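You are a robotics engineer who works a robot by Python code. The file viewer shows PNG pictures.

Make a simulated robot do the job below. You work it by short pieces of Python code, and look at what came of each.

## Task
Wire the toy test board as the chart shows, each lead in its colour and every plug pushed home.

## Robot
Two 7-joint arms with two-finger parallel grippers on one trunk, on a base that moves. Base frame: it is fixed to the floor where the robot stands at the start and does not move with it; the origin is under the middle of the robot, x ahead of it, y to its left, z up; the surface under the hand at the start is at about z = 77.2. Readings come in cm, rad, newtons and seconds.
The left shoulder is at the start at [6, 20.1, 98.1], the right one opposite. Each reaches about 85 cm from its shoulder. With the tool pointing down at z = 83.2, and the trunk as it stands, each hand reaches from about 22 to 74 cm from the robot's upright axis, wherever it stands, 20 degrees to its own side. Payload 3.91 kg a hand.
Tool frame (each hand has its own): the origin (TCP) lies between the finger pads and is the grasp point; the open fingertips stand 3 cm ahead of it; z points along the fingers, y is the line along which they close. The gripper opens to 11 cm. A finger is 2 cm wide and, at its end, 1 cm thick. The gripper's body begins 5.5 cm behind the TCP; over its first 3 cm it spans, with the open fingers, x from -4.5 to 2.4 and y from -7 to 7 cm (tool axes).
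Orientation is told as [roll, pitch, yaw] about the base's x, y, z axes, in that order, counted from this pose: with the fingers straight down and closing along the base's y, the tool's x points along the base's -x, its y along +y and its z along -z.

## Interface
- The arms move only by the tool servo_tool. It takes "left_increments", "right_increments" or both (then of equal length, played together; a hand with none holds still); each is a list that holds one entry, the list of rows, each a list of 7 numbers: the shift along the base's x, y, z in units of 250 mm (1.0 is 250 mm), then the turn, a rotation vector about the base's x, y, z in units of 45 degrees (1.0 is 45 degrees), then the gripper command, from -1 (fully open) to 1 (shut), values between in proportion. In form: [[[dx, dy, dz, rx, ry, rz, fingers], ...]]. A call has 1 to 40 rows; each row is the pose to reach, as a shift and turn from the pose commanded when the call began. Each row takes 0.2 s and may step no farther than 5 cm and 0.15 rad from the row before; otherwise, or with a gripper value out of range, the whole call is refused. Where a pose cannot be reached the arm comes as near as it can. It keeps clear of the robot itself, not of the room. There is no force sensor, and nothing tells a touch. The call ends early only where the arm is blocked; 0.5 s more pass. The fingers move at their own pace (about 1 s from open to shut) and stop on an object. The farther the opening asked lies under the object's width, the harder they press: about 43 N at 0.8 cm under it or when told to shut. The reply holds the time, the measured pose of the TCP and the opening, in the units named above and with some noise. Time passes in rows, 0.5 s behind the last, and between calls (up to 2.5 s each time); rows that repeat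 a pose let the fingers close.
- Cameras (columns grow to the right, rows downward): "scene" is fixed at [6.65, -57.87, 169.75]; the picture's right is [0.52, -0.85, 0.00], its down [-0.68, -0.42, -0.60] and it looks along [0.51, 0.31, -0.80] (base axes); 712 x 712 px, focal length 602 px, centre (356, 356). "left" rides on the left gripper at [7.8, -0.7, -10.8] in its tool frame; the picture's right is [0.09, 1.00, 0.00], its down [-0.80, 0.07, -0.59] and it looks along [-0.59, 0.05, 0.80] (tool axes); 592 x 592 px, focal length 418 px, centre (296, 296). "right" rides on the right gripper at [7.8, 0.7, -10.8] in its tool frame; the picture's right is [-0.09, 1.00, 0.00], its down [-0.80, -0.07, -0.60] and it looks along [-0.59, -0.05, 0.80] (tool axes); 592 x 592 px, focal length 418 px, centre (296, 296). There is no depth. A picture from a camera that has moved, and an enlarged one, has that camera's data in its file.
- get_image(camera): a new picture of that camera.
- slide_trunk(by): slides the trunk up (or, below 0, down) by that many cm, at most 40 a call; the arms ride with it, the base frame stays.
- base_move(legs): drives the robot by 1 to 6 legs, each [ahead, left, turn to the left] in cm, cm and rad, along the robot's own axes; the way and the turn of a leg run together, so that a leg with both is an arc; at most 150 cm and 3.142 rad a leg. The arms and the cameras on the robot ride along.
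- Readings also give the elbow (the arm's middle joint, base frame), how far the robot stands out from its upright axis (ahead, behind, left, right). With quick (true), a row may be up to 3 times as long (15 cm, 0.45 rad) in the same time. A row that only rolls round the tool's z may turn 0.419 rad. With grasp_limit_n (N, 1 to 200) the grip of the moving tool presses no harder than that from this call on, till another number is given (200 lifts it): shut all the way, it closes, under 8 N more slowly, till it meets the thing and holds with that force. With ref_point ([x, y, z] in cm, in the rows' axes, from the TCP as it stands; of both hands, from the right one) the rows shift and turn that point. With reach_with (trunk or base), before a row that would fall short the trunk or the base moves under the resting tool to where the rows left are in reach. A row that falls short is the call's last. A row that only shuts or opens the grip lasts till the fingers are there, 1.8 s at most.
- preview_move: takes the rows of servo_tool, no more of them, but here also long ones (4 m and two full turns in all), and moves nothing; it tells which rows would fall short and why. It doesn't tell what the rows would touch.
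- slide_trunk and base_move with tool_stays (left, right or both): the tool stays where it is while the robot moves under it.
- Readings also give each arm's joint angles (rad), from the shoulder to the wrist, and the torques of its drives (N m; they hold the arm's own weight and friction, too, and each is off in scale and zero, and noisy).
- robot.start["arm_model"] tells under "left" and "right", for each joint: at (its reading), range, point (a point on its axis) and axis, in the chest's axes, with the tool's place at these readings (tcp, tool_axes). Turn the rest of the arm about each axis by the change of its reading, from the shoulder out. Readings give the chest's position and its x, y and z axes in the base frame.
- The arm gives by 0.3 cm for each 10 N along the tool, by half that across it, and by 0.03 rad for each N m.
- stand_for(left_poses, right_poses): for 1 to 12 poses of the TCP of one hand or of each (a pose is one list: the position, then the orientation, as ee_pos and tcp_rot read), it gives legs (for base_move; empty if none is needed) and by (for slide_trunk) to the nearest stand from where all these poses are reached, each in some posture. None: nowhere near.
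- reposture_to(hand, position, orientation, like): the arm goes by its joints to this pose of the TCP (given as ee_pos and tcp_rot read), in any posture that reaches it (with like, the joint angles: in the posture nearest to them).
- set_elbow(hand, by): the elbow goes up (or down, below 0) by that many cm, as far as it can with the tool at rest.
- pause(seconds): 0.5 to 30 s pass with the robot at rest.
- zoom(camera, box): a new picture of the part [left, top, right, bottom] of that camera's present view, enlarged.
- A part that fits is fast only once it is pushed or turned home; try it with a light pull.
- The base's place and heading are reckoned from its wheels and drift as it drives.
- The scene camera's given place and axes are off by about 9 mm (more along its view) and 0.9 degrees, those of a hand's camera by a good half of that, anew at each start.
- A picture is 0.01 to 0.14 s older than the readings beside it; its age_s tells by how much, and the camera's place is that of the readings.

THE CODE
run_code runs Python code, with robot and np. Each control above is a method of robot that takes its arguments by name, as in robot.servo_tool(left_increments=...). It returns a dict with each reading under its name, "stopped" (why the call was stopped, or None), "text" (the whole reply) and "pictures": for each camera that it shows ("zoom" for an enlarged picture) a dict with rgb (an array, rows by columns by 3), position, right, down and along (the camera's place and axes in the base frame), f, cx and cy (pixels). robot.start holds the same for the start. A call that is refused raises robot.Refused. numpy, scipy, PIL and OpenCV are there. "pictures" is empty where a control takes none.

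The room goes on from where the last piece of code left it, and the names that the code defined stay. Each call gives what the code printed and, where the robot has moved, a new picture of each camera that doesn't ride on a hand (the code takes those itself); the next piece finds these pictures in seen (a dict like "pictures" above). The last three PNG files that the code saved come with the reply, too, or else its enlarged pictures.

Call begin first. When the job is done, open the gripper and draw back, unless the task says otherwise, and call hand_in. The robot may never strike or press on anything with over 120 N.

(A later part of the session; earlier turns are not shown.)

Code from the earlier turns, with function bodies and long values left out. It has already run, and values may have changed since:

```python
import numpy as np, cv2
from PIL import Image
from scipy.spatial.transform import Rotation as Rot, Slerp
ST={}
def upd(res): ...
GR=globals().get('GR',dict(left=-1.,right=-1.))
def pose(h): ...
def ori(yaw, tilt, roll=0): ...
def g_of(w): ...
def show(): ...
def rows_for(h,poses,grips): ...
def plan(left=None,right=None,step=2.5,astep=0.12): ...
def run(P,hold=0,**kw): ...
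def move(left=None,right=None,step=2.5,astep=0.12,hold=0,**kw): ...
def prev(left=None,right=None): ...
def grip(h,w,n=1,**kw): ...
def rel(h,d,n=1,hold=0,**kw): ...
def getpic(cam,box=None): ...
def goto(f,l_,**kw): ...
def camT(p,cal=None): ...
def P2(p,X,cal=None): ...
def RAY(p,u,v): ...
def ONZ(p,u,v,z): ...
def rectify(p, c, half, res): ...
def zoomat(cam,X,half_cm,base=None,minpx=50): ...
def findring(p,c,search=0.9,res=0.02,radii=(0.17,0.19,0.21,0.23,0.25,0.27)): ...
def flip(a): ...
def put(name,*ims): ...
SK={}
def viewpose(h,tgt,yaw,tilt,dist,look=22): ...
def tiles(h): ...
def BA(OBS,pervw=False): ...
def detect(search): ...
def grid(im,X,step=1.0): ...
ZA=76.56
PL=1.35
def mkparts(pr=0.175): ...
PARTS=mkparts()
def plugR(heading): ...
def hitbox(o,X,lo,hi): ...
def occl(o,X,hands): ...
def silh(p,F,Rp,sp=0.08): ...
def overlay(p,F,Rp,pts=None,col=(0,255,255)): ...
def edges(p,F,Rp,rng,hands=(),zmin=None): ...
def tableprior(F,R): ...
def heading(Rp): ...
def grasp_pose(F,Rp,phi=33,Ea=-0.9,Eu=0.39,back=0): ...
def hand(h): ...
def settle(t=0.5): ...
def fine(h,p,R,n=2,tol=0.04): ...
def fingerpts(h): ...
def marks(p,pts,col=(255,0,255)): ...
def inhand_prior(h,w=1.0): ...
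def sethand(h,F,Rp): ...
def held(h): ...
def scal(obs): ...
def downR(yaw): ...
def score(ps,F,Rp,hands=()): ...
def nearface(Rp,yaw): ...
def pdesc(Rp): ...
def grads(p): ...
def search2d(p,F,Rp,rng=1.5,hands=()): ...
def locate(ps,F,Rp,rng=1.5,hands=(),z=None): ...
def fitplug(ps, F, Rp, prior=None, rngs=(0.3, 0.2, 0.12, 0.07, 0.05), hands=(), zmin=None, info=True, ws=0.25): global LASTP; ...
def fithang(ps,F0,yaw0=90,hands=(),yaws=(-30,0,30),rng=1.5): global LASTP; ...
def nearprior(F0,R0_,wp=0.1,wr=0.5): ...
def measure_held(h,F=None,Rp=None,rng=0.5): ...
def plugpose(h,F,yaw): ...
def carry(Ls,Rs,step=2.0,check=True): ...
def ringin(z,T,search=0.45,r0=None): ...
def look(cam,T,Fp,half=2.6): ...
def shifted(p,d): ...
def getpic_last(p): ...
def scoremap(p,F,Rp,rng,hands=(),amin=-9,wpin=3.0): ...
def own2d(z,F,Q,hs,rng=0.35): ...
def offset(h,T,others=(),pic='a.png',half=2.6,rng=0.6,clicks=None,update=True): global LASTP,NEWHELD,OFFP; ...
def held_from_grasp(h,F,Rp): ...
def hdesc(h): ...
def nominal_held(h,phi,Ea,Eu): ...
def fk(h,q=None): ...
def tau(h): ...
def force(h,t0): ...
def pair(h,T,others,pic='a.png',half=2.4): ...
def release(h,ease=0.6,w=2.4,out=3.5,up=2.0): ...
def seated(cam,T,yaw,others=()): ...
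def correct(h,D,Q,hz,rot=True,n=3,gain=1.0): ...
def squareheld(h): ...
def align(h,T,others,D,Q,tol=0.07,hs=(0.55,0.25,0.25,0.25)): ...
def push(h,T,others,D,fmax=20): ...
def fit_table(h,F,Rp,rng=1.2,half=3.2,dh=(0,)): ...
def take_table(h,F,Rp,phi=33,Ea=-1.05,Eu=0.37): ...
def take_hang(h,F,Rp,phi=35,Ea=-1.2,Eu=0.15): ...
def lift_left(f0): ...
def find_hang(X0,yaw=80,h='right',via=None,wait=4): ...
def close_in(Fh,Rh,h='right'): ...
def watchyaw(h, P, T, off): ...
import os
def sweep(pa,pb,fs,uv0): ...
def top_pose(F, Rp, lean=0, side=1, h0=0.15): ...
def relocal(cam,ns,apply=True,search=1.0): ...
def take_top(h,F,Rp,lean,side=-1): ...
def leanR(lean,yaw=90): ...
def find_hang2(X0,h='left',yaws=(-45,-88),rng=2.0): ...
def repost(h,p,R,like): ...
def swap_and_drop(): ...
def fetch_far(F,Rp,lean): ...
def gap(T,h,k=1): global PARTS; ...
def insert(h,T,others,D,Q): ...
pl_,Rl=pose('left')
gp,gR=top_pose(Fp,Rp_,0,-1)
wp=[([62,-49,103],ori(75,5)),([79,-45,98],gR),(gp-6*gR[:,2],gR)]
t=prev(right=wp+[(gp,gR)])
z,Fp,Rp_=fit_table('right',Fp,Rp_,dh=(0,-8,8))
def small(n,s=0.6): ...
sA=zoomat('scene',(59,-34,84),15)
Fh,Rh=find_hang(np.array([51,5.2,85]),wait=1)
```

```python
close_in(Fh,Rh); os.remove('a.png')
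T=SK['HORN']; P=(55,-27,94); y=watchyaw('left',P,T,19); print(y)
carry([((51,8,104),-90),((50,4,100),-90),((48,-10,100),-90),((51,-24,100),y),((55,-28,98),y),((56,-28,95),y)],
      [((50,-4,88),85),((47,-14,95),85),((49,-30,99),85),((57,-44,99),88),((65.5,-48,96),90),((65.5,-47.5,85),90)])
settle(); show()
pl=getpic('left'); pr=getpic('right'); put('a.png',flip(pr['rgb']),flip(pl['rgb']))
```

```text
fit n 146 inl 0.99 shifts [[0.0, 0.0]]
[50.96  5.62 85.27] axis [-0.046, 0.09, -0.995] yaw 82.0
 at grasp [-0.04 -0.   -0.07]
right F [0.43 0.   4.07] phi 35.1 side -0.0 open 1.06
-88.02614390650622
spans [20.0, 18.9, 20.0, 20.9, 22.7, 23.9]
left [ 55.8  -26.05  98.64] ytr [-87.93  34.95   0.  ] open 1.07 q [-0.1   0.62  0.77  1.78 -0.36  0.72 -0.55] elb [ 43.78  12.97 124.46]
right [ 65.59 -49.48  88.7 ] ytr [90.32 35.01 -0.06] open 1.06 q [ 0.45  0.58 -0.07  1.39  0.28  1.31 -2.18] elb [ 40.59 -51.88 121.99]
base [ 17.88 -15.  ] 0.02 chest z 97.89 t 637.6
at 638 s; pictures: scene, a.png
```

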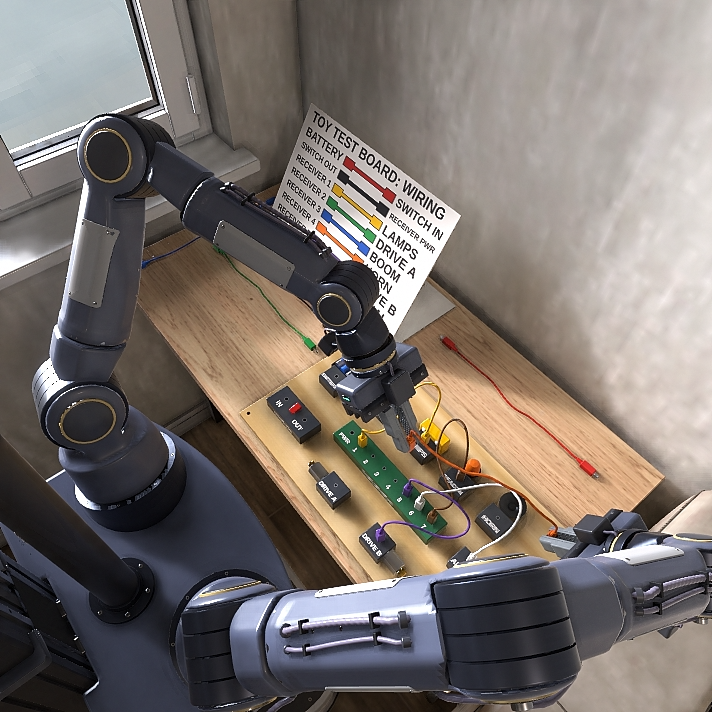

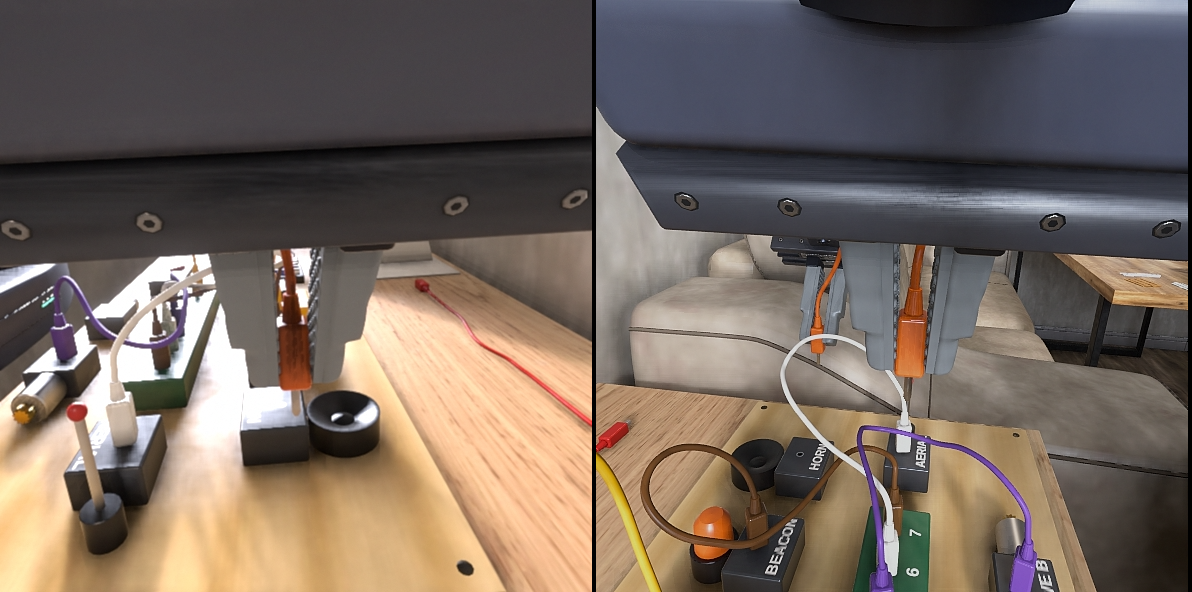

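```python
move(right=[plugpose('right',(65.5,-46,83),90),plugpose('right',T+[0,0,3.0],88)],step=0.8)
move(right=plugpose('right',T+[0,0,PL+1.0],88),step=0.5,hold=1); settle()
put('b.png',flip(zoomat('left',T+[-2,0,3],10)['rgb']))
D,F,Q=offset('right',T,['left']); hdesc('right')
```

```text
right ring 0.73 seen-map [ 0.03 -0.19  0.  ]
left ring not found None
 fit n 74 inl 0.91 shifts [[0.0, 0.0]]
 tip-hole [-0.042, 0.045, 1.101] axis [0.002, -0.004, -1.0] | readings [0.01, 0.02, 1.02] own [-0.04, 0.05, 1.1] t 0.00 sc 0.72 0.00
right F [0.46 0.02 4.07] phi 35.2 side -0.1 open 1.06
at 641 s; pictures: scene, b.png, a.png
```

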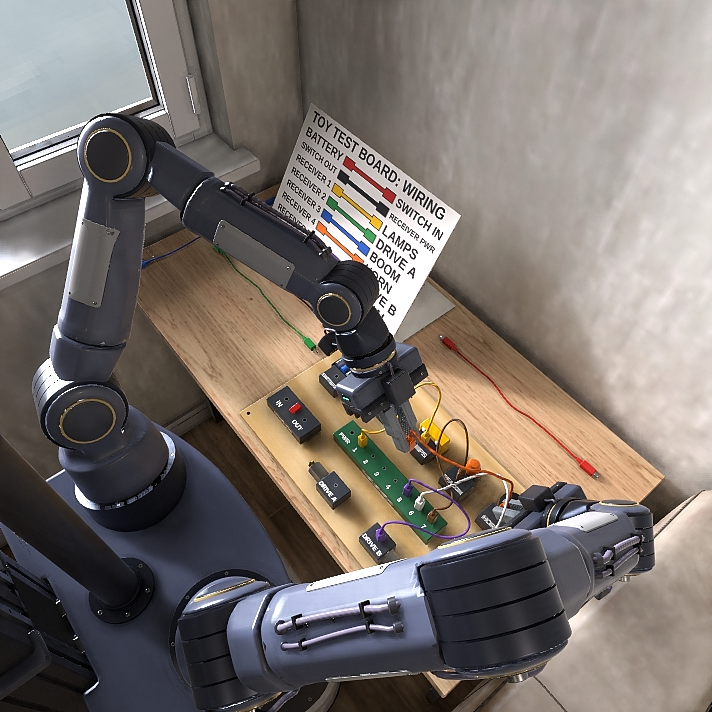

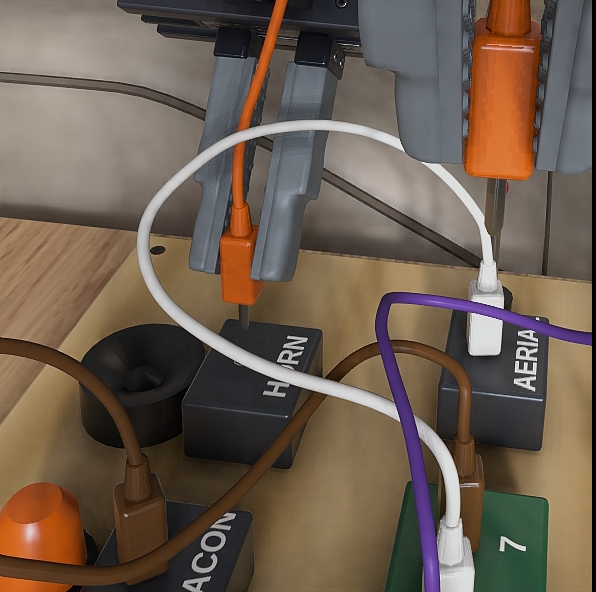

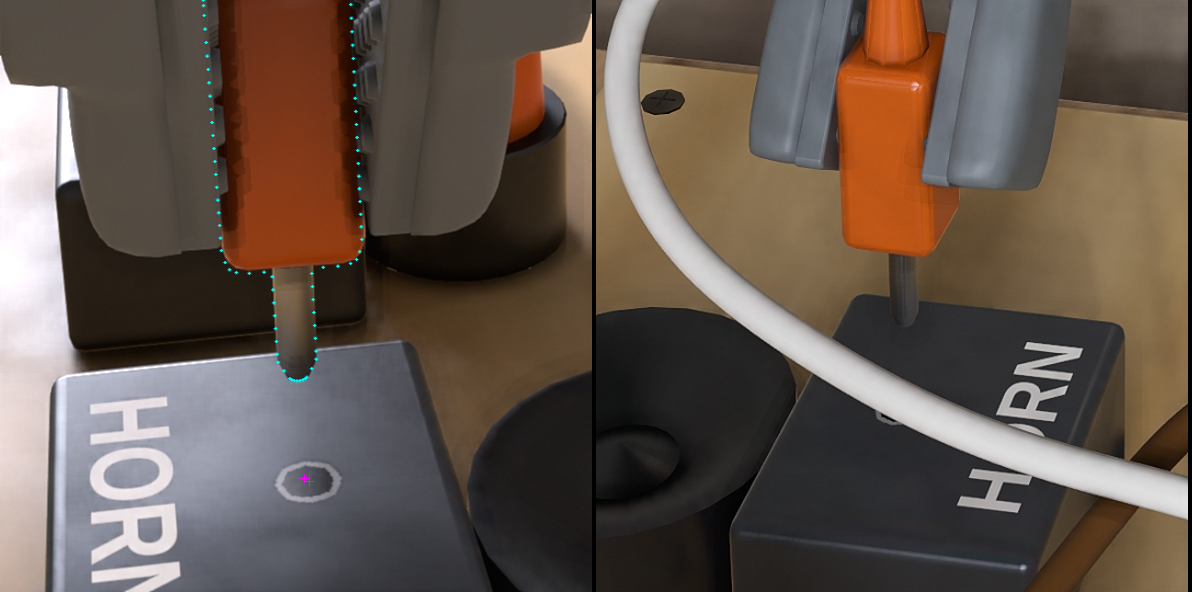

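```python
p,R=pose('left'); move(left=(p+[0.5,-1.5,3.5],R),step=1); settle()
D,F,Q=offset('right',T,['left']); hdesc('right')
```

```text
right ring 0.73 seen-map [ 0.03 -0.18  0.  ]
  left ring 0.92 seen-map [-0.12 -0.07  0.  ]
 fit n 175 inl 0.95 shifts [[0.01, -0.0], [0.01, 0.0]]
 tip-hole [-0.046, -0.188, 1.247] axis [0.004, -0.021, -1.0] | readings [-0.01, -0.03, 1.01] own [-0.04, 0.02, 1.13] t -0.22 sc 0.72 0.49
right F [0.53 0.01 3.84] phi 36.1 side -0.3 open 1.06
at 643 s; pictures: scene, a.png
```

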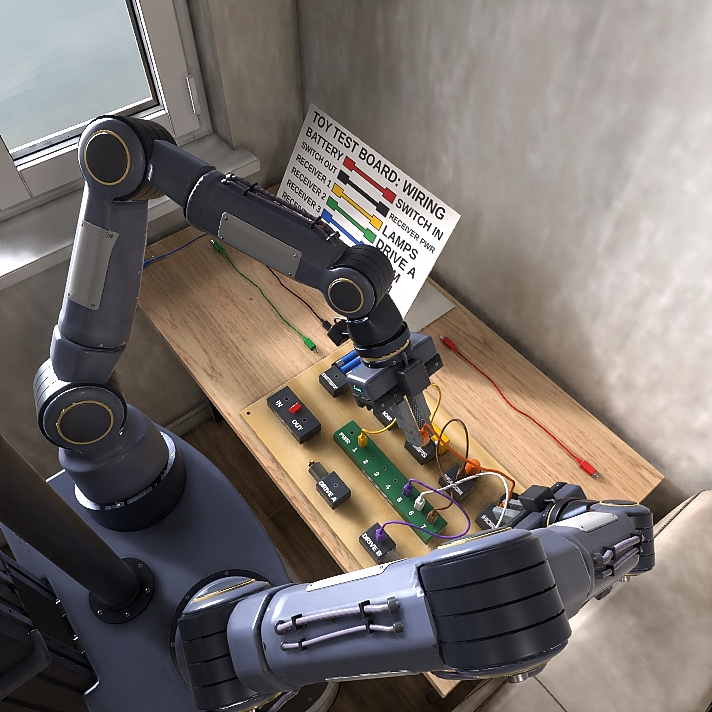

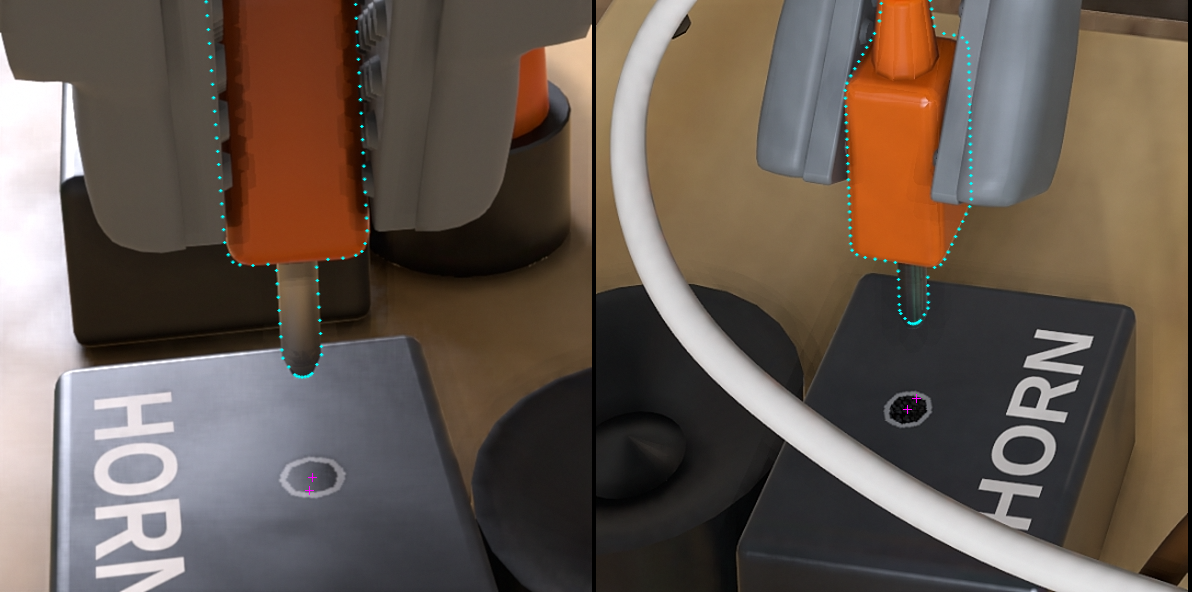

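```python
ease=insert('right',T,['left'],D,Q); print(ease)
```

```text
right ring not found (0.582889199256897, array([ 65.07, -40.39,  79.59]), 0.215)
  left ring 0.92 seen-map [-0.12 -0.08  0.  ]
Traceback (most recent call last):
  File "code85", line 2, in <module>
    ease=insert('right',T,['left'],D,Q); print(ease)
  File "code77", line 3, in insert
    D,Q=align(h,T,others,D,Q); i0=np.array(Image.open('a.png'))
        ~~~~~^^^^^^^^^^^^^^^^
RuntimeError: own camera has no ring
at 645 s; pictures: scene, a.png
```

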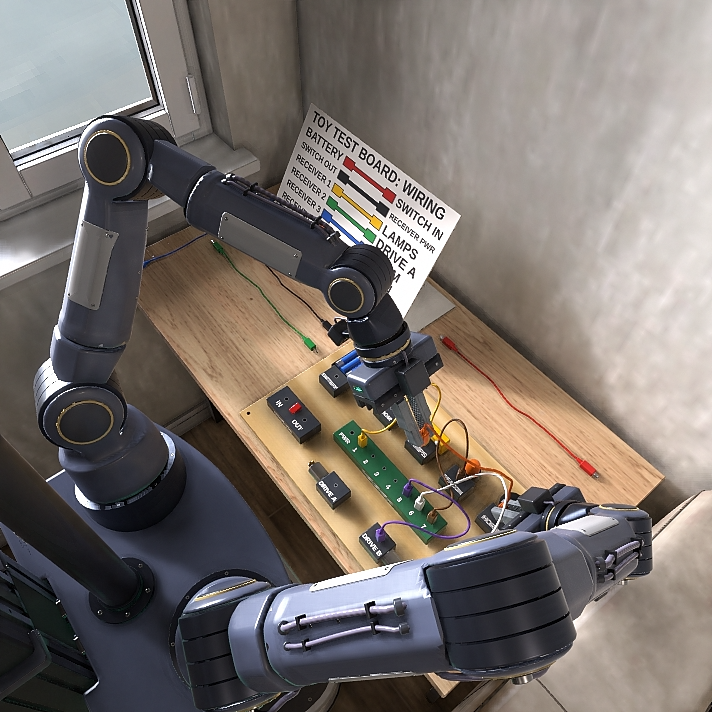

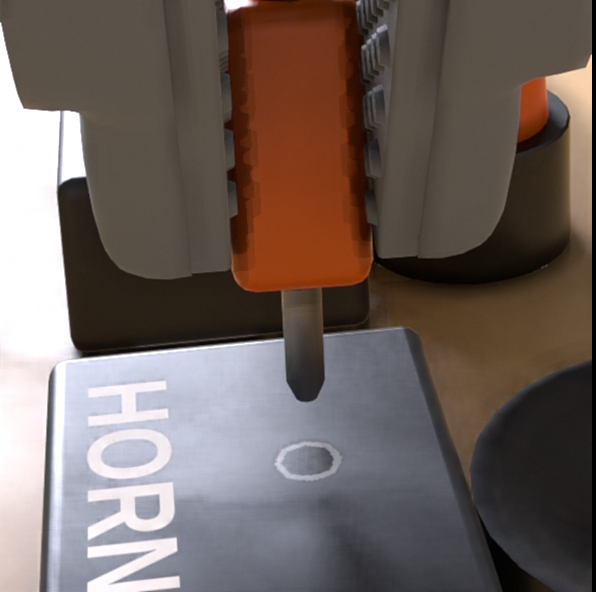

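```python
def findring(p,c,search=0.9,res=0.02,radii=(0.19,0.21,0.23,0.27,0.29,0.31,0.33)):
    im,X=rectify(p,c,search+0.5,res); g=im.astype(np.float32).mean(2); best=None
    hp=g-cv2.medianBlur(g.astype(np.uint8),2*int(0.2/res)+1).astype(np.float32)
    for img,inner,outer in((g,0,0.4),(hp,0,0)):
      for r0 in radii:
        k=int((r0+0.16)/res); I,J=np.mgrid[-k:k+1,-k:k+1]; rr=np.hypot(I,J)*res
        t=np.where(rr<r0,inner,np.where(rr<r0+0.075,1,outer)).astype(np.float32); t=cv2.GaussianBlur(t,(0,0),1.2)
        m=cv2.matchTemplate(img,t,cv2.TM_CCOEFF_NORMED); i,j=np.unravel_index(m.argmax(),m.shape)
        if 0<i<m.shape[0]-1 and 0<j<m.shape[1]-1 and (best is None or m[i,j]>best[0]):
            di=0.5*(m[i-1,j]-m[i+1,j])/(m[i-1,j]-2*m[i,j]+m[i+1,j]); dj=0.5*(m[i,j-1]-m[i,j+1])/(m[i,j-1]-2*m[i,j]+m[i,j+1])
            best=(float(m[i,j]),X[i+k,j+k]-np.array([di,dj,0])*res,r0)
    return best
D,F,Q=offset('right',T,['left'],rng=0.3)
ease=insert('right',T,['left'],D,Q); print(ease)
```

```text
right ring 0.77 seen-map [ 0.06 -0.31  0.  ]
  left ring 0.92 seen-map [-0.12 -0.08  0.  ]
 fit n 181 inl 0.96 shifts [[0.01, -0.0], [0.01, 0.0]]
 tip-hole [0.026, 0.056, 0.624] axis [0.005, -0.01, -1.0] | readings [0.13, -0.06, 0.42] own [0.02, 0.02, 0.64] t 0.07 sc 0.74 0.36
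  right ring 0.72 seen-map [ 0.25 -0.09  0.  ]
  left ring 0.91 seen-map [-0.12 -0.08  0.  ]
 fit n 183 inl 0.95 shifts [[0.0, -0.0], [0.0, 0.0]]
 tip-hole [-0.026, -0.035, 0.528] axis [0.004, -0.011, -1.0] | readings [-0.03, -0.12, 0.38] own [-0.03, -0.07, 0.54] t 0.07 sc 0.76 0.34
right ring not found (0.333233118057251, array([ 65.49, -40.65,  79.59]), 0.2)
  left ring 0.80 seen-map [-0.12 -0.07  0.  ]
Traceback (most recent call last):
  File "code86", line 15, in <module>
    ease=insert('right',T,['left'],D,Q); print(ease)
  File "code77", line 3, in insert
    D,Q=align(h,T,others,D,Q); i0=np.array(Image.open('a.png'))
        ~~~~~^^^^^^^^^^^^^^^^
RuntimeError: own camera has no ring
at 647 s; pictures: scene, a.png
```

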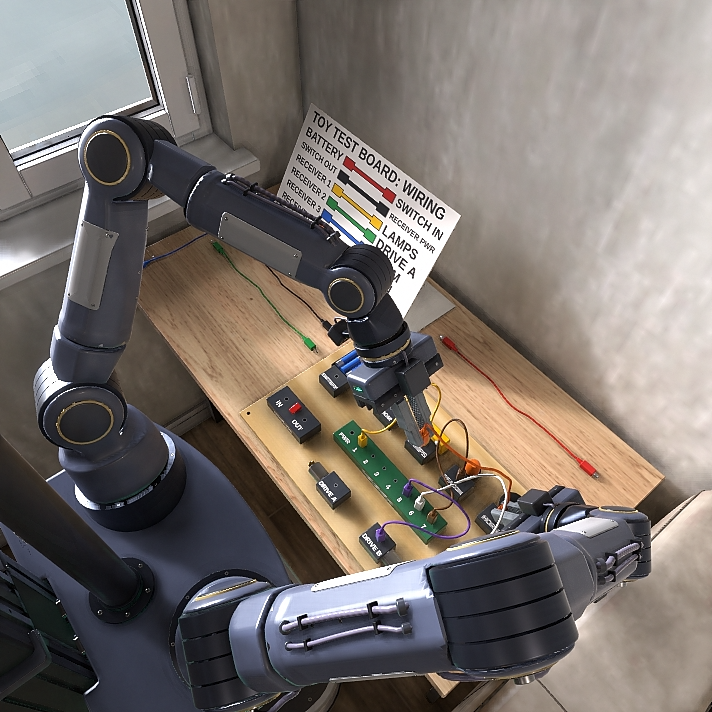

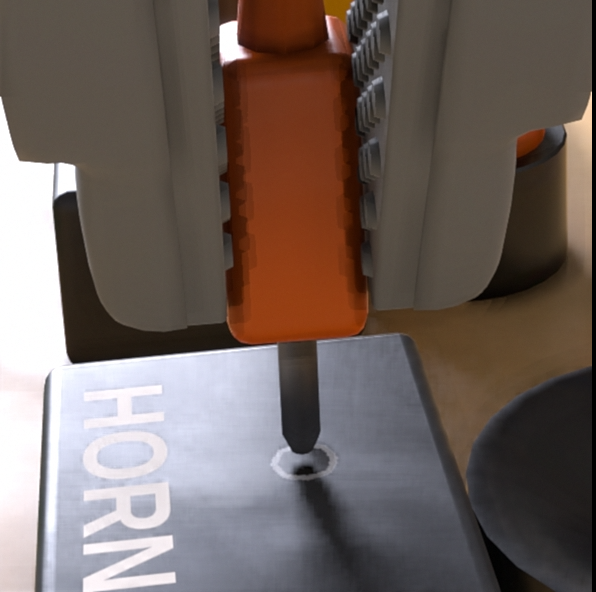

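```python
z,r=look('left',T,held('right')[0]); im=flip(marks(z,[T,T+[0,0,0.15]]))
put('c.png',cv2.resize(im[280:480,200:400],(400,400)))
OFFP=[None,z]
ease=push('right',T,['left'],np.array([-0.02,0,0.15])); print(ease); small('a.png'); 
if ease: g,im=gap(T,'right'); put('b.png',im)
```

```text
cmd 0.65 went 0.60 of 1.50 force [-0.  2. -2.]
  cmd 1.00 went 0.88 of 1.50 force [ 1.  1. -4.]
  cmd 1.40 went 1.06 of 1.50 force [  2.   1. -11.]
  cmd 1.80 went 1.39 of 1.50 force [ -0.   2. -11.]
  cmd 2.05 went 1.64 of 1.50 force [  2.   2. -18.]
  cmd 2.30 went 1.65 of 1.50 force [  5.   3. -29.]
0.6500000000000083
 gap 0.095 tilt [ 0.01 -0.04]
at 652 s; pictures: scene, c.png, a.png, b.png
```

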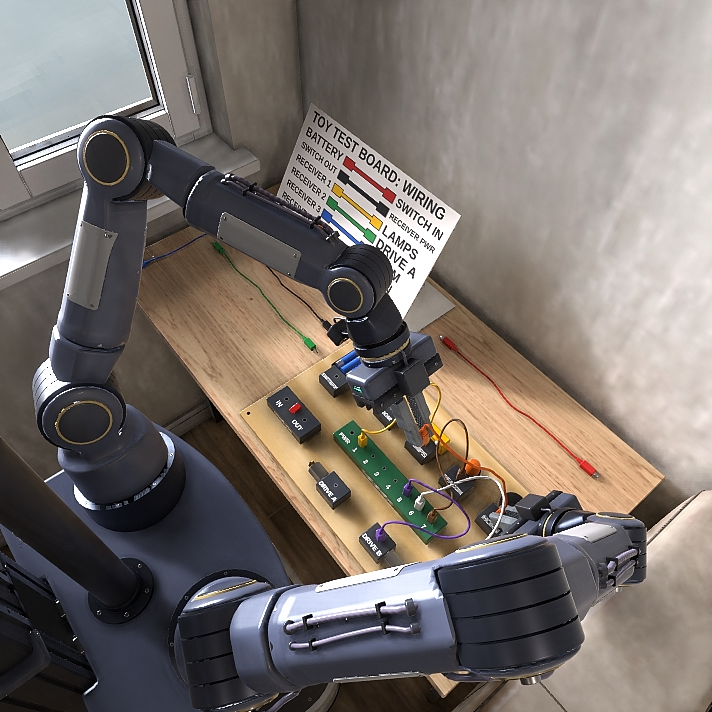

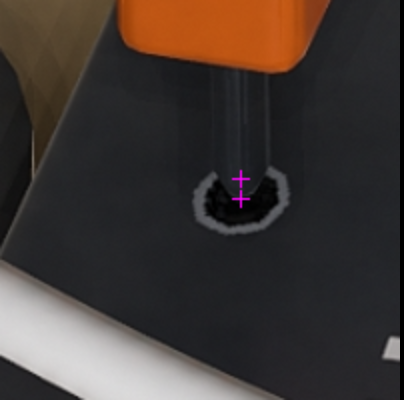

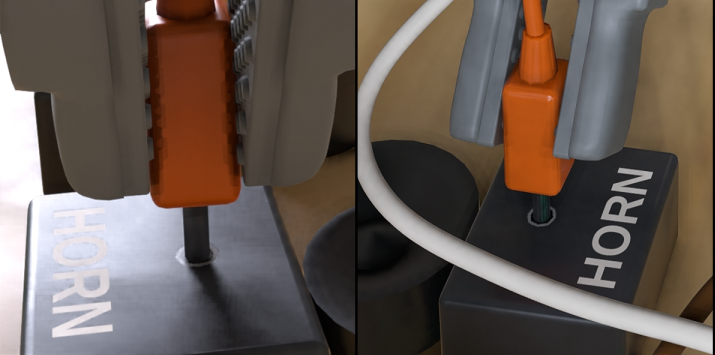

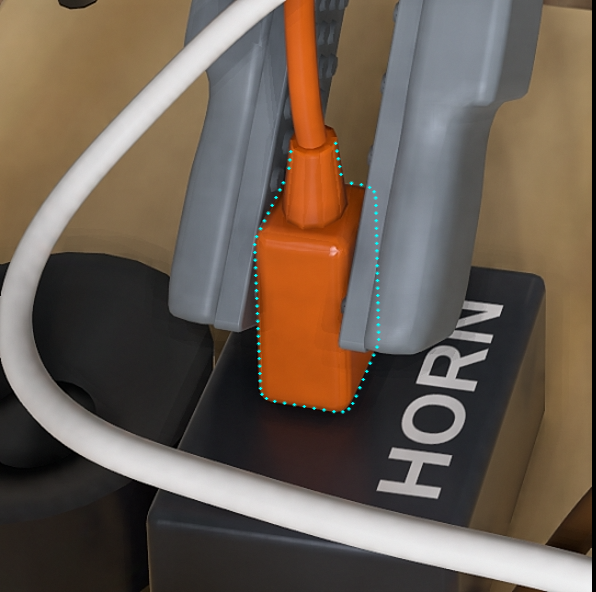

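```python
def gap(T,h,k=1,yaw=None):
    p=OFFP[k]; s=p['f']/418.4; c0=p['c0']; x0=round(296-c0[0]/s); y0=round(296-c0[1]/s); w=round(592/s)
    z=getpic(p['cam'],[x0,y0,x0+w,y0+w]); q={k_:v for k_,v in p.items() if k_ not in('lab','gx','gy')}; q['rgb']=z['rgb']
    # register the two pictures on what stands still
    g0=cv2.cvtColor(p['rgb'],cv2.COLOR_RGB2GRAY); g1=cv2.cvtColor(z['rgb'],cv2.COLOR_RGB2GRAY)
    mask=np.zeros_like(g0); uv=P2(p,T); mask[:int(uv[1]+40)]=255
    pts=cv2.goodFeaturesToTrack(g0,60,0.03,8,mask=mask); p1,st,er=cv2.calcOpticalFlowPyrLK(g0,g1,pts,None,winSize=(25,25),maxLevel=2)
    d=(p1-pts)[st[:,0]==1,0]; c=d[np.argmax([(np.linalg.norm(d-x,axis=1)<0.8).sum() for x in d])]; d=d[np.linalg.norm(d-c,axis=1)<0.8]; q=shifted(q,d.mean(0))
    if yaw is None: Q=held(h)[1]; yaw=np.degrees(np.arctan2(-Q[1,2],-Q[0,2]))
    Q=downR(yaw); hs=[hand('left'),hand('right')]
    global PARTS
    keep=PARTS; PARTS=[keep[0],keep[1]*[0.01,1,1],keep[2]]
    try:
        F,Q2=fitplug([q],T+[0,0,0.05],Q,lambda F,R:np.r_[(F-T)[:2]*6,Rot.from_matrix(R@Q.T).as_rotvec()*[1,1,2]],rngs=(0.2,0.12,0.07,0.05),hands=hs,info=False)
        im=flip(overlay(q,F,Q2))
    finally: PARTS=keep
    print(' gap %.3f'%(F-T)[2],'tilt',np.round(Q2[:2,0],3),'reg',len(d),np.round(d.mean(0),1)); return (F-T)[2],im
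g,im=gap(T,'right')
release('right',ease=0.6,w=2.2,out=3.5,up=2.0); settle()
g,im2=gap(T,'right',yaw=88); put('b.png',im2,flip(zoomat('right',T+[0,0,1.3],2.6)['rgb']))
```

```text
gap 0.074 tilt [ 0.02 -0.03] reg 23 [2.9 0.9]
 gap 0.077 tilt [ 0.02 -0.05] reg 25 [ 0.1 -0.5]
at 656 s; pictures: scene, b.png
```

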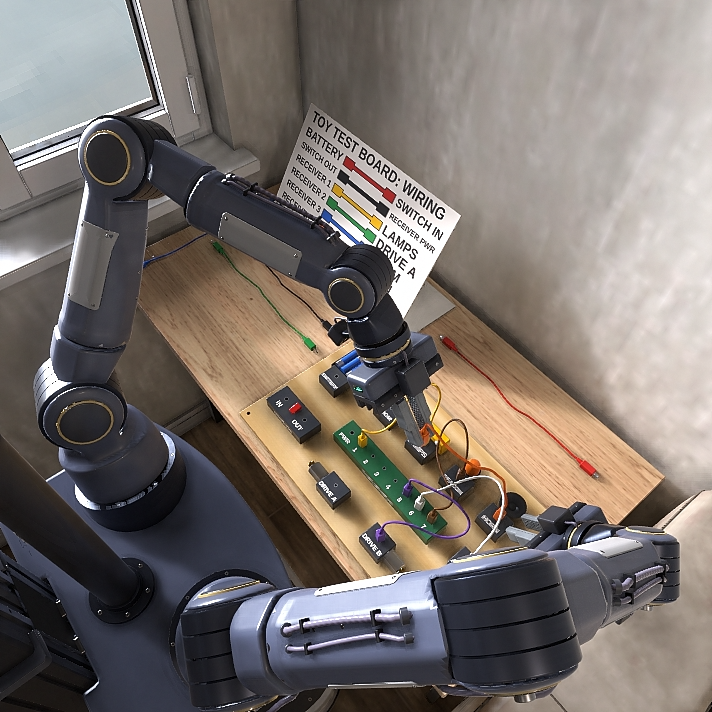

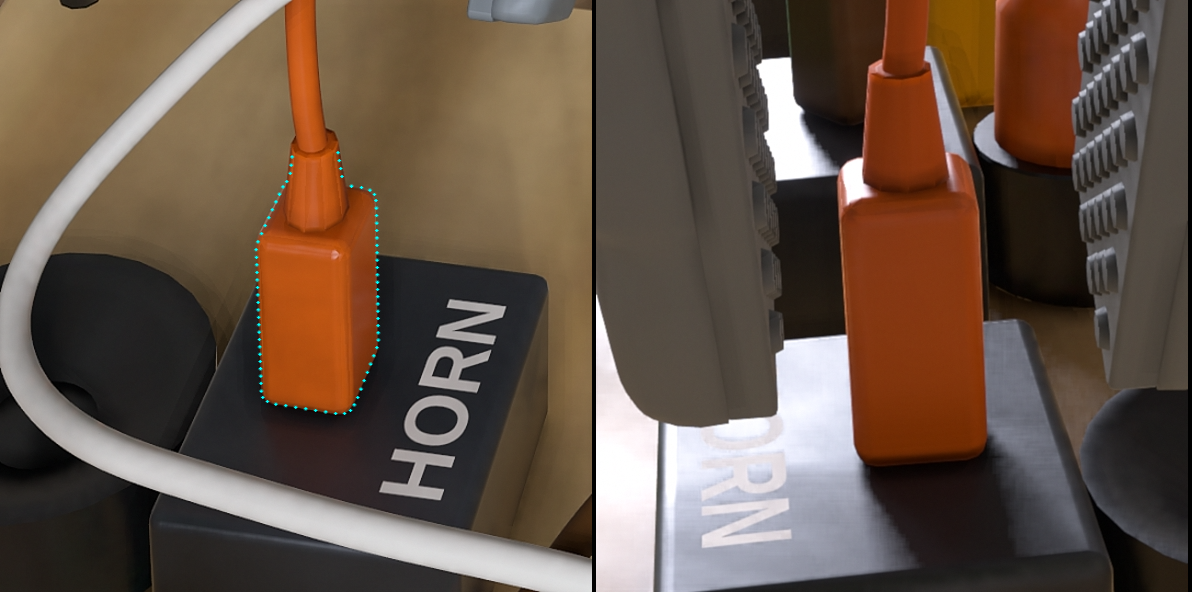

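```python
T=SK['R4']; p,R=pose('right'); GR['right']=g_of(8)
w=viewpose('right',T,52,38,40,look=24); print(w[0])
move(right=[(p+[0,-5,3],None),([60,-53,98],ori(80,35)),([48,-48,98],ori(60,38)),w])
move(left=[plugpose('left',(54,-24,93),-80),plugpose('left',(55.5,-24.5,87),-76),plugpose('left',T+[0,0,5],-76)],step=1.2)
move(left=plugpose('left',T+[0,0,PL+1.0],-76),step=0.7,hold=1); settle(); show()
D,F,Q=offset('left',T,['right']); hdesc('left')
```

```text
[ 43.31 -43.76  94.69]
left [ 56.1  -23.65  85.67] ytr [-76.07  34.84   0.4 ] open 1.07 q [-0.25  0.72  0.38  2.02 -0.55  0.22 -0.31] elb [ 45.48   8.9  123.99]
right [ 43.21 -43.93  94.7 ] ytr [52.22 38.16  0.06] open 8.01 q [ 0.57 -0.32 -0.24  2.33  0.4   1.02 -1.98] elb [ 14.72 -40.48 130.2 ]
base [ 17.88 -15.  ] 0.02 chest z 98.0 t 665.6
  left ring 0.91 seen-map [0.04 0.02 0.  ]
  right ring 0.97 seen-map [-0.19 -0.06  0.  ]
 fit n 173 inl 0.90 shifts [[0.0, 0.0], [0.0, -0.0]]
 tip-hole [-0.053, 0.387, 1.285] axis [-0.005, -0.03, -1.0] | readings [-0.02, 0.06, 1.16] own [0.04, 0.1, 1.08] t -0.37 sc 0.64 0.40
left F [0.67 0.12 3.71] phi 33.2 side -1.1 open 1.07
at 666 s; pictures: scene, a.png
```

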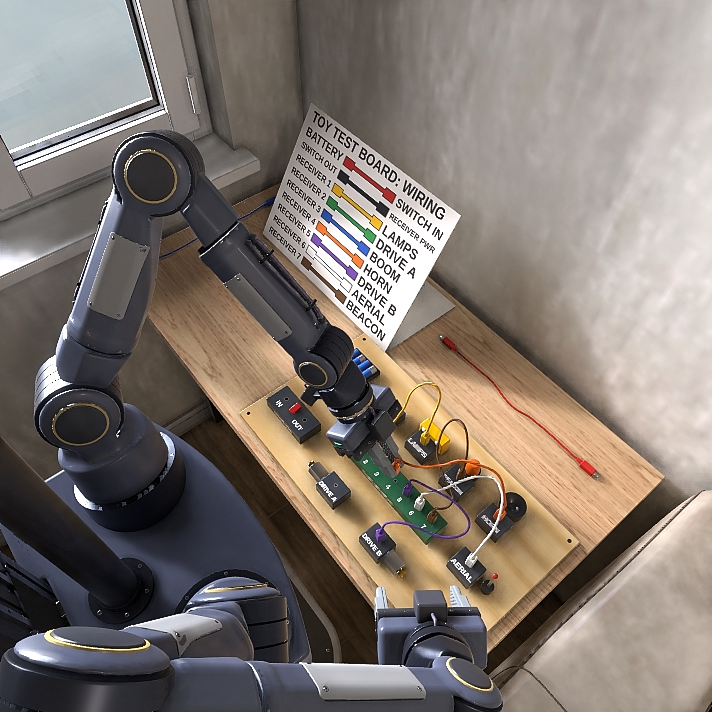

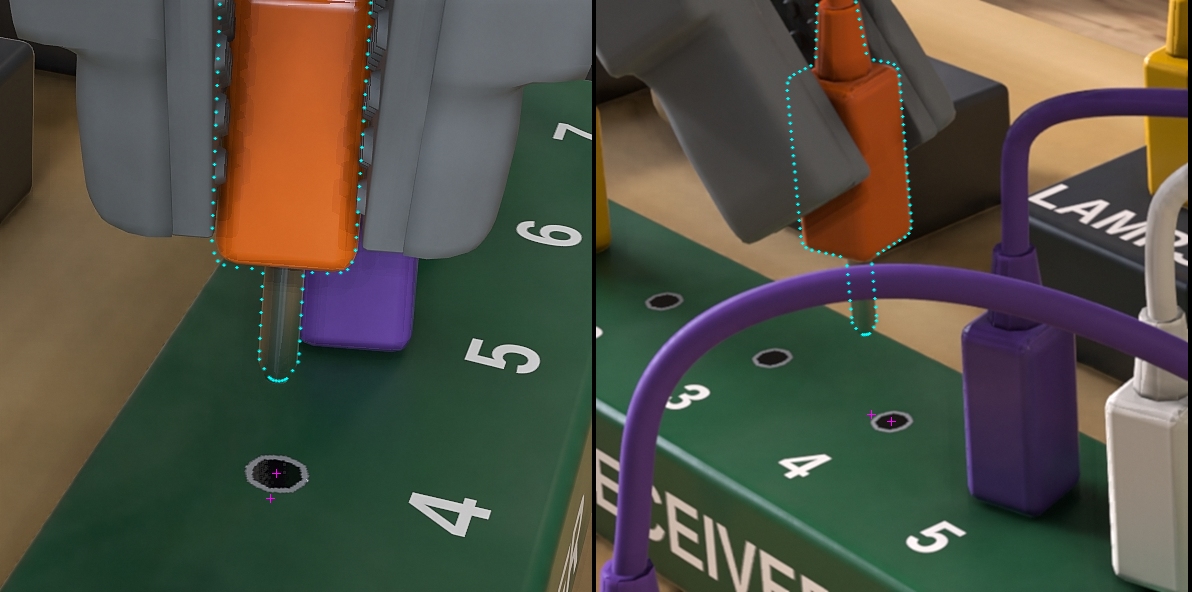

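```python
ease=insert('left',T,['right'],D,Q); print(ease)
```

```text
left ring 0.91 seen-map [ 0.13 -0.12  0.  ]
  right ring 0.96 seen-map [-0.18 -0.05  0.  ]
 fit n 179 inl 0.91 shifts [[-0.0, -0.0], [-0.0, 0.0]]
 tip-hole [0.004, 0.062, 0.601] axis [0.016, 0.036, -0.999] | readings [0.16, -0.02, 0.52] own [0.03, -0.09, 0.58] t -0.09 sc 0.49 0.45
  left ring 0.84 seen-map [ 0.11 -0.16  0.  ]
  right ring 0.88 seen-map [-0.18 -0.05  0.  ]
 fit n 189 inl 0.87 shifts [[0.0, 0.0], [0.0, -0.0]]
 tip-hole [-0.003, -0.02, 0.149] axis [-0.018, -0.004, -1.0] | readings [0.03, 0.03, 0.27] own [-0.01, 0.05, 0.19] t 0.08 sc 0.48 0.48
  cmd 0.65 went 0.46 of 1.50 force [ 1. -3. -4.]
  cmd 1.00 went 0.80 of 1.50 force [ 2. -3. -3.]
  cmd 1.40 went 1.11 of 1.50 force [ 3. -3. -8.]
  cmd 1.80 went 1.39 of 1.50 force [ 3. -4. -8.]
  cmd 2.05 went 1.50 of 1.50 force [  3.  -5. -14.]
  cmd 2.30 went 1.51 of 1.50 force [  2.  -4. -16.]
  cmd 2.55 went 1.52 of 1.50 force [  3.  -6. -24.]
 gap 0.006 tilt [-0.01  0.  ] reg 42 [-8.2 -1.9]
1.0285787252489853
at 674 s; pictures: scene, c.png
```

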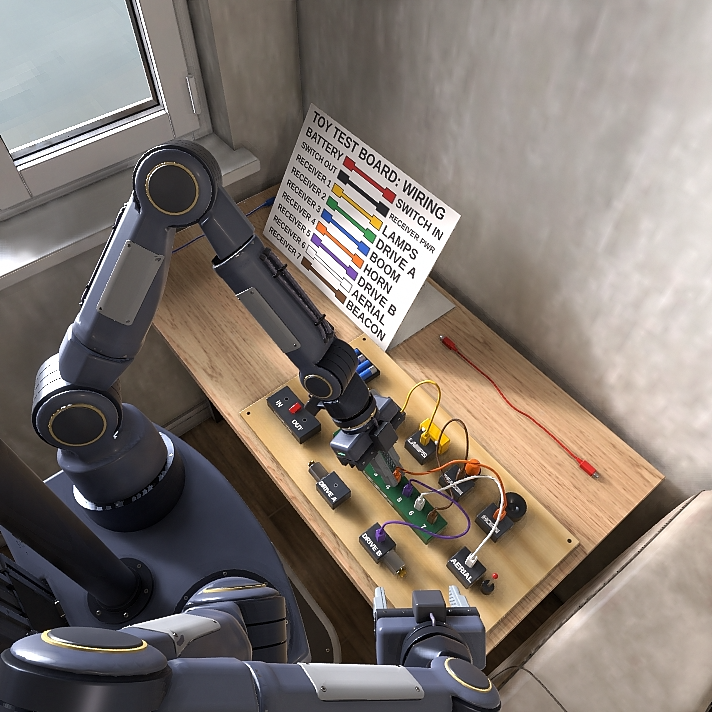

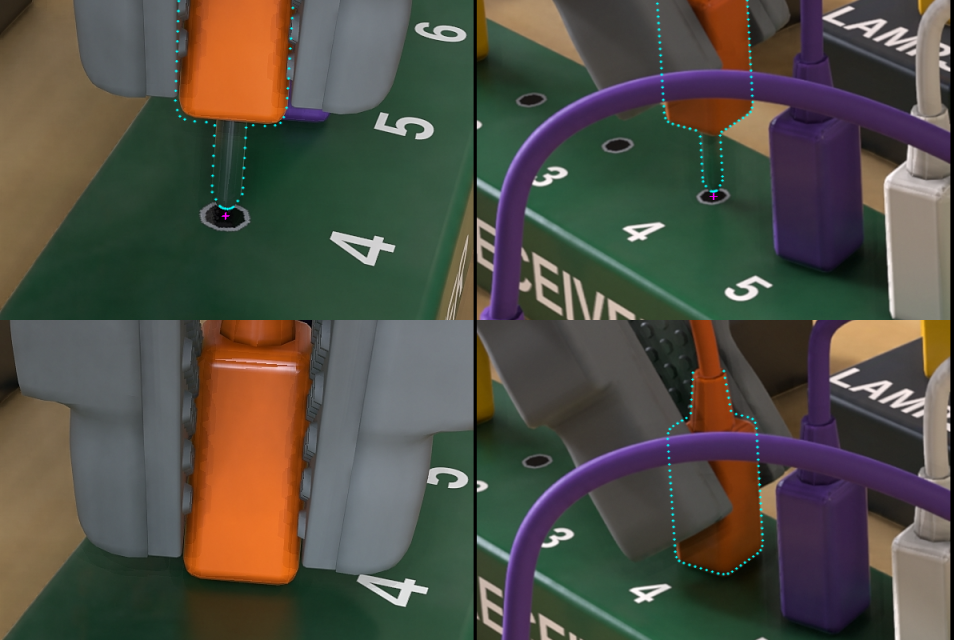

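```python
release('left',ease=0.85,w=2.2,out=2.6,up=3.0)
pl_,Rl=pose('left'); GR['left']=g_of(8)
move(left=[(pl_+[-4,0,3],None),(pl_+[-6,3,10],None)])
w=([47,30,100],ori(50,10)); wp=[([48,0,102],ori(-50,20)),([48,18,102],ori(0,10)),w]; print(prev(left=wp))
move(left=wp,right=[([42,-44,104],ori(50,25))],step=4); settle(); show()
lS=getpic('left'); sS=zoomat('scene',(55,48,80),16)
put('a.png',flip(lS['rgb']),sS['rgb'])
```

```text
every row is in reach
left [46.96 30.02 99.54] ytr [49.81  9.85 -0.17] open 7.95 q [ 0.94 -0.2   0.32  1.93 -0.29  1.04  0.34] elb [ 19.79  11.65 130.97]
right [ 41.87 -43.96 104.03] ytr [50.04 24.92 -0.46] open 8.01 q [ 0.62 -0.54  0.07  2.12  0.18  1.31 -1.5 ] elb [  9.64 -35.05 129.01]
base [ 17.88 -15.  ] 0.02 chest z 98.0 t 685.1
at 685 s; pictures: scene, a.png
```

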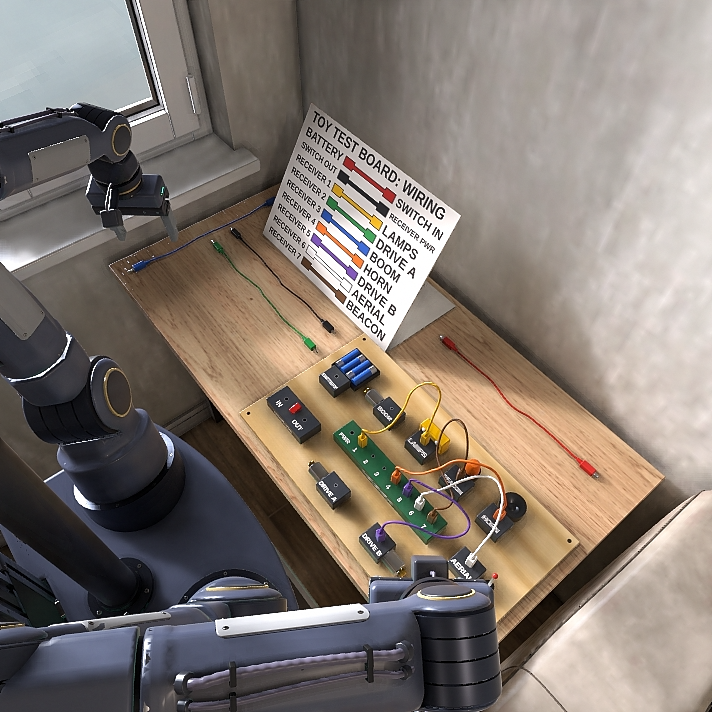

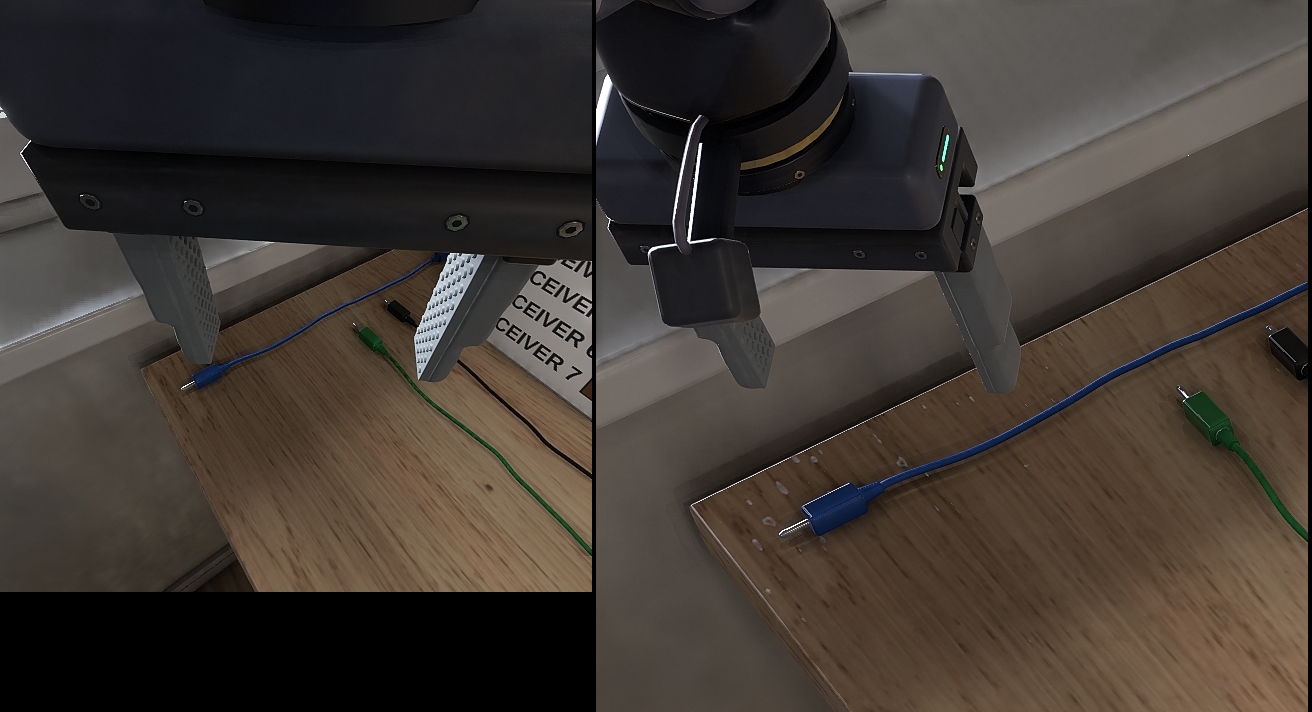

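```python
move(left=([46,38,108],ori(70,-12)),step=3); settle(); lS2=getpic('left'); put('a.png',flip(lS2['rgb']))
```

```text
at 687 s; pictures: scene, a.png
```

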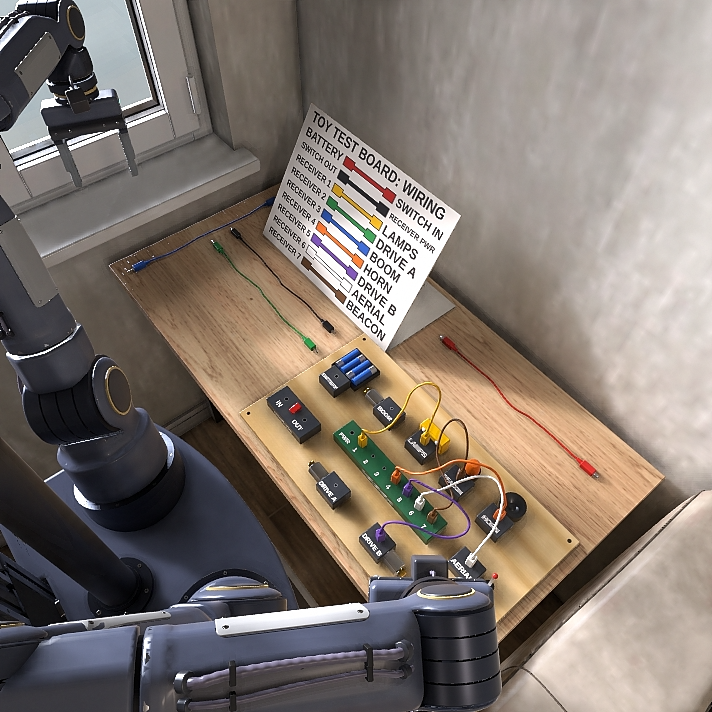

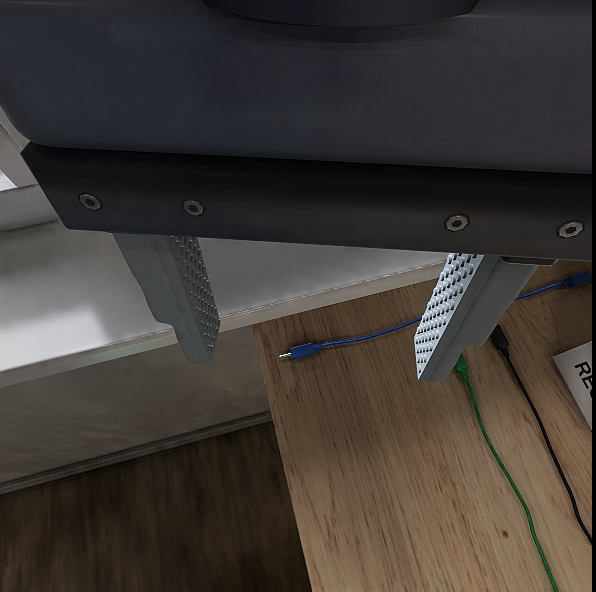

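```python
def lz(rays):
    A=[];b=[]
    for o,d in rays: n=np.array([d[2],-d[1]]); n/=np.linalg.norm(n); A.append(n); b.append(n@o[1:])
    return np.linalg.lstsq(np.array(A),np.array(b),rcond=None)[0]
print('top',lz([RAY(lS2,592-330,592-290),RAY(sS,604,122),RAY(lS,592-60,592-333)]),'bottom',lz([RAY(lS2,592-330,592-305),RAY(sS,604,153),RAY(lS,592-60,592-361)]))
Fb=ONZ(lS2,592-292,592-354,ZA); print(Fb,ONZ(lS2,592-315,592-348,ZA))
```

```text
top [48.47 86.23] bottom [47.44 85.09]
[46.16 46.26 76.56] [48.82 46.26 76.56]
at 687 s; pictures: none, as the robot has not moved
```

```python
def rake(C,yaw=90,tilt=48):
    R=ori(yaw,tilt); return np.array(C,float)-R@np.array([1,0,3.]),R
GR['left']=g_of(0.7)
wp=[([47,30,100],ori(80,20)),rake((47.5,36,88)),rake((47.5,42,80)),rake((47.5,45,78.6))]
t=prev(left=wp+[rake((47.5,48.5,78.3)),rake((47.5,48.5,76.2)),rake((47.5,40.5,76.2))]); print(t)
if t.startswith('every'):
    move(left=wp,step=2); settle(); show()
    z,Fb,Rb=fit_table('left',np.array([46.16,46.26,ZA]),plugR(180),rng=0.8)
    put('a.png',flip(getpic('left')['rgb']),cv2.resize(zoomat('scene',(48,45,82),10)['rgb'],(592,592)))
```

```text
every row is in reach
left [47.44 43.4  81.31] ytr [89.52 48.13  0.57] open 0.77 q [ 1.19  0.5   0.54  2.09 -2.04  1.05  2.42] elb [ 30.02  29.87 120.69]
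right [ 41.9  -43.91 104.04] ytr [49.98 24.81 -0.52] open 8.01 q [ 0.62 -0.54  0.07  2.12  0.18  1.31 -1.5 ] elb [  9.64 -35.05 129.01]
base [ 17.88 -15.  ] 0.02 chest z 98.04 t 691.9
 table fit 0.83 [46.09 46.42 76.39] heading -179.6
at 692 s; pictures: scene, a.png
```

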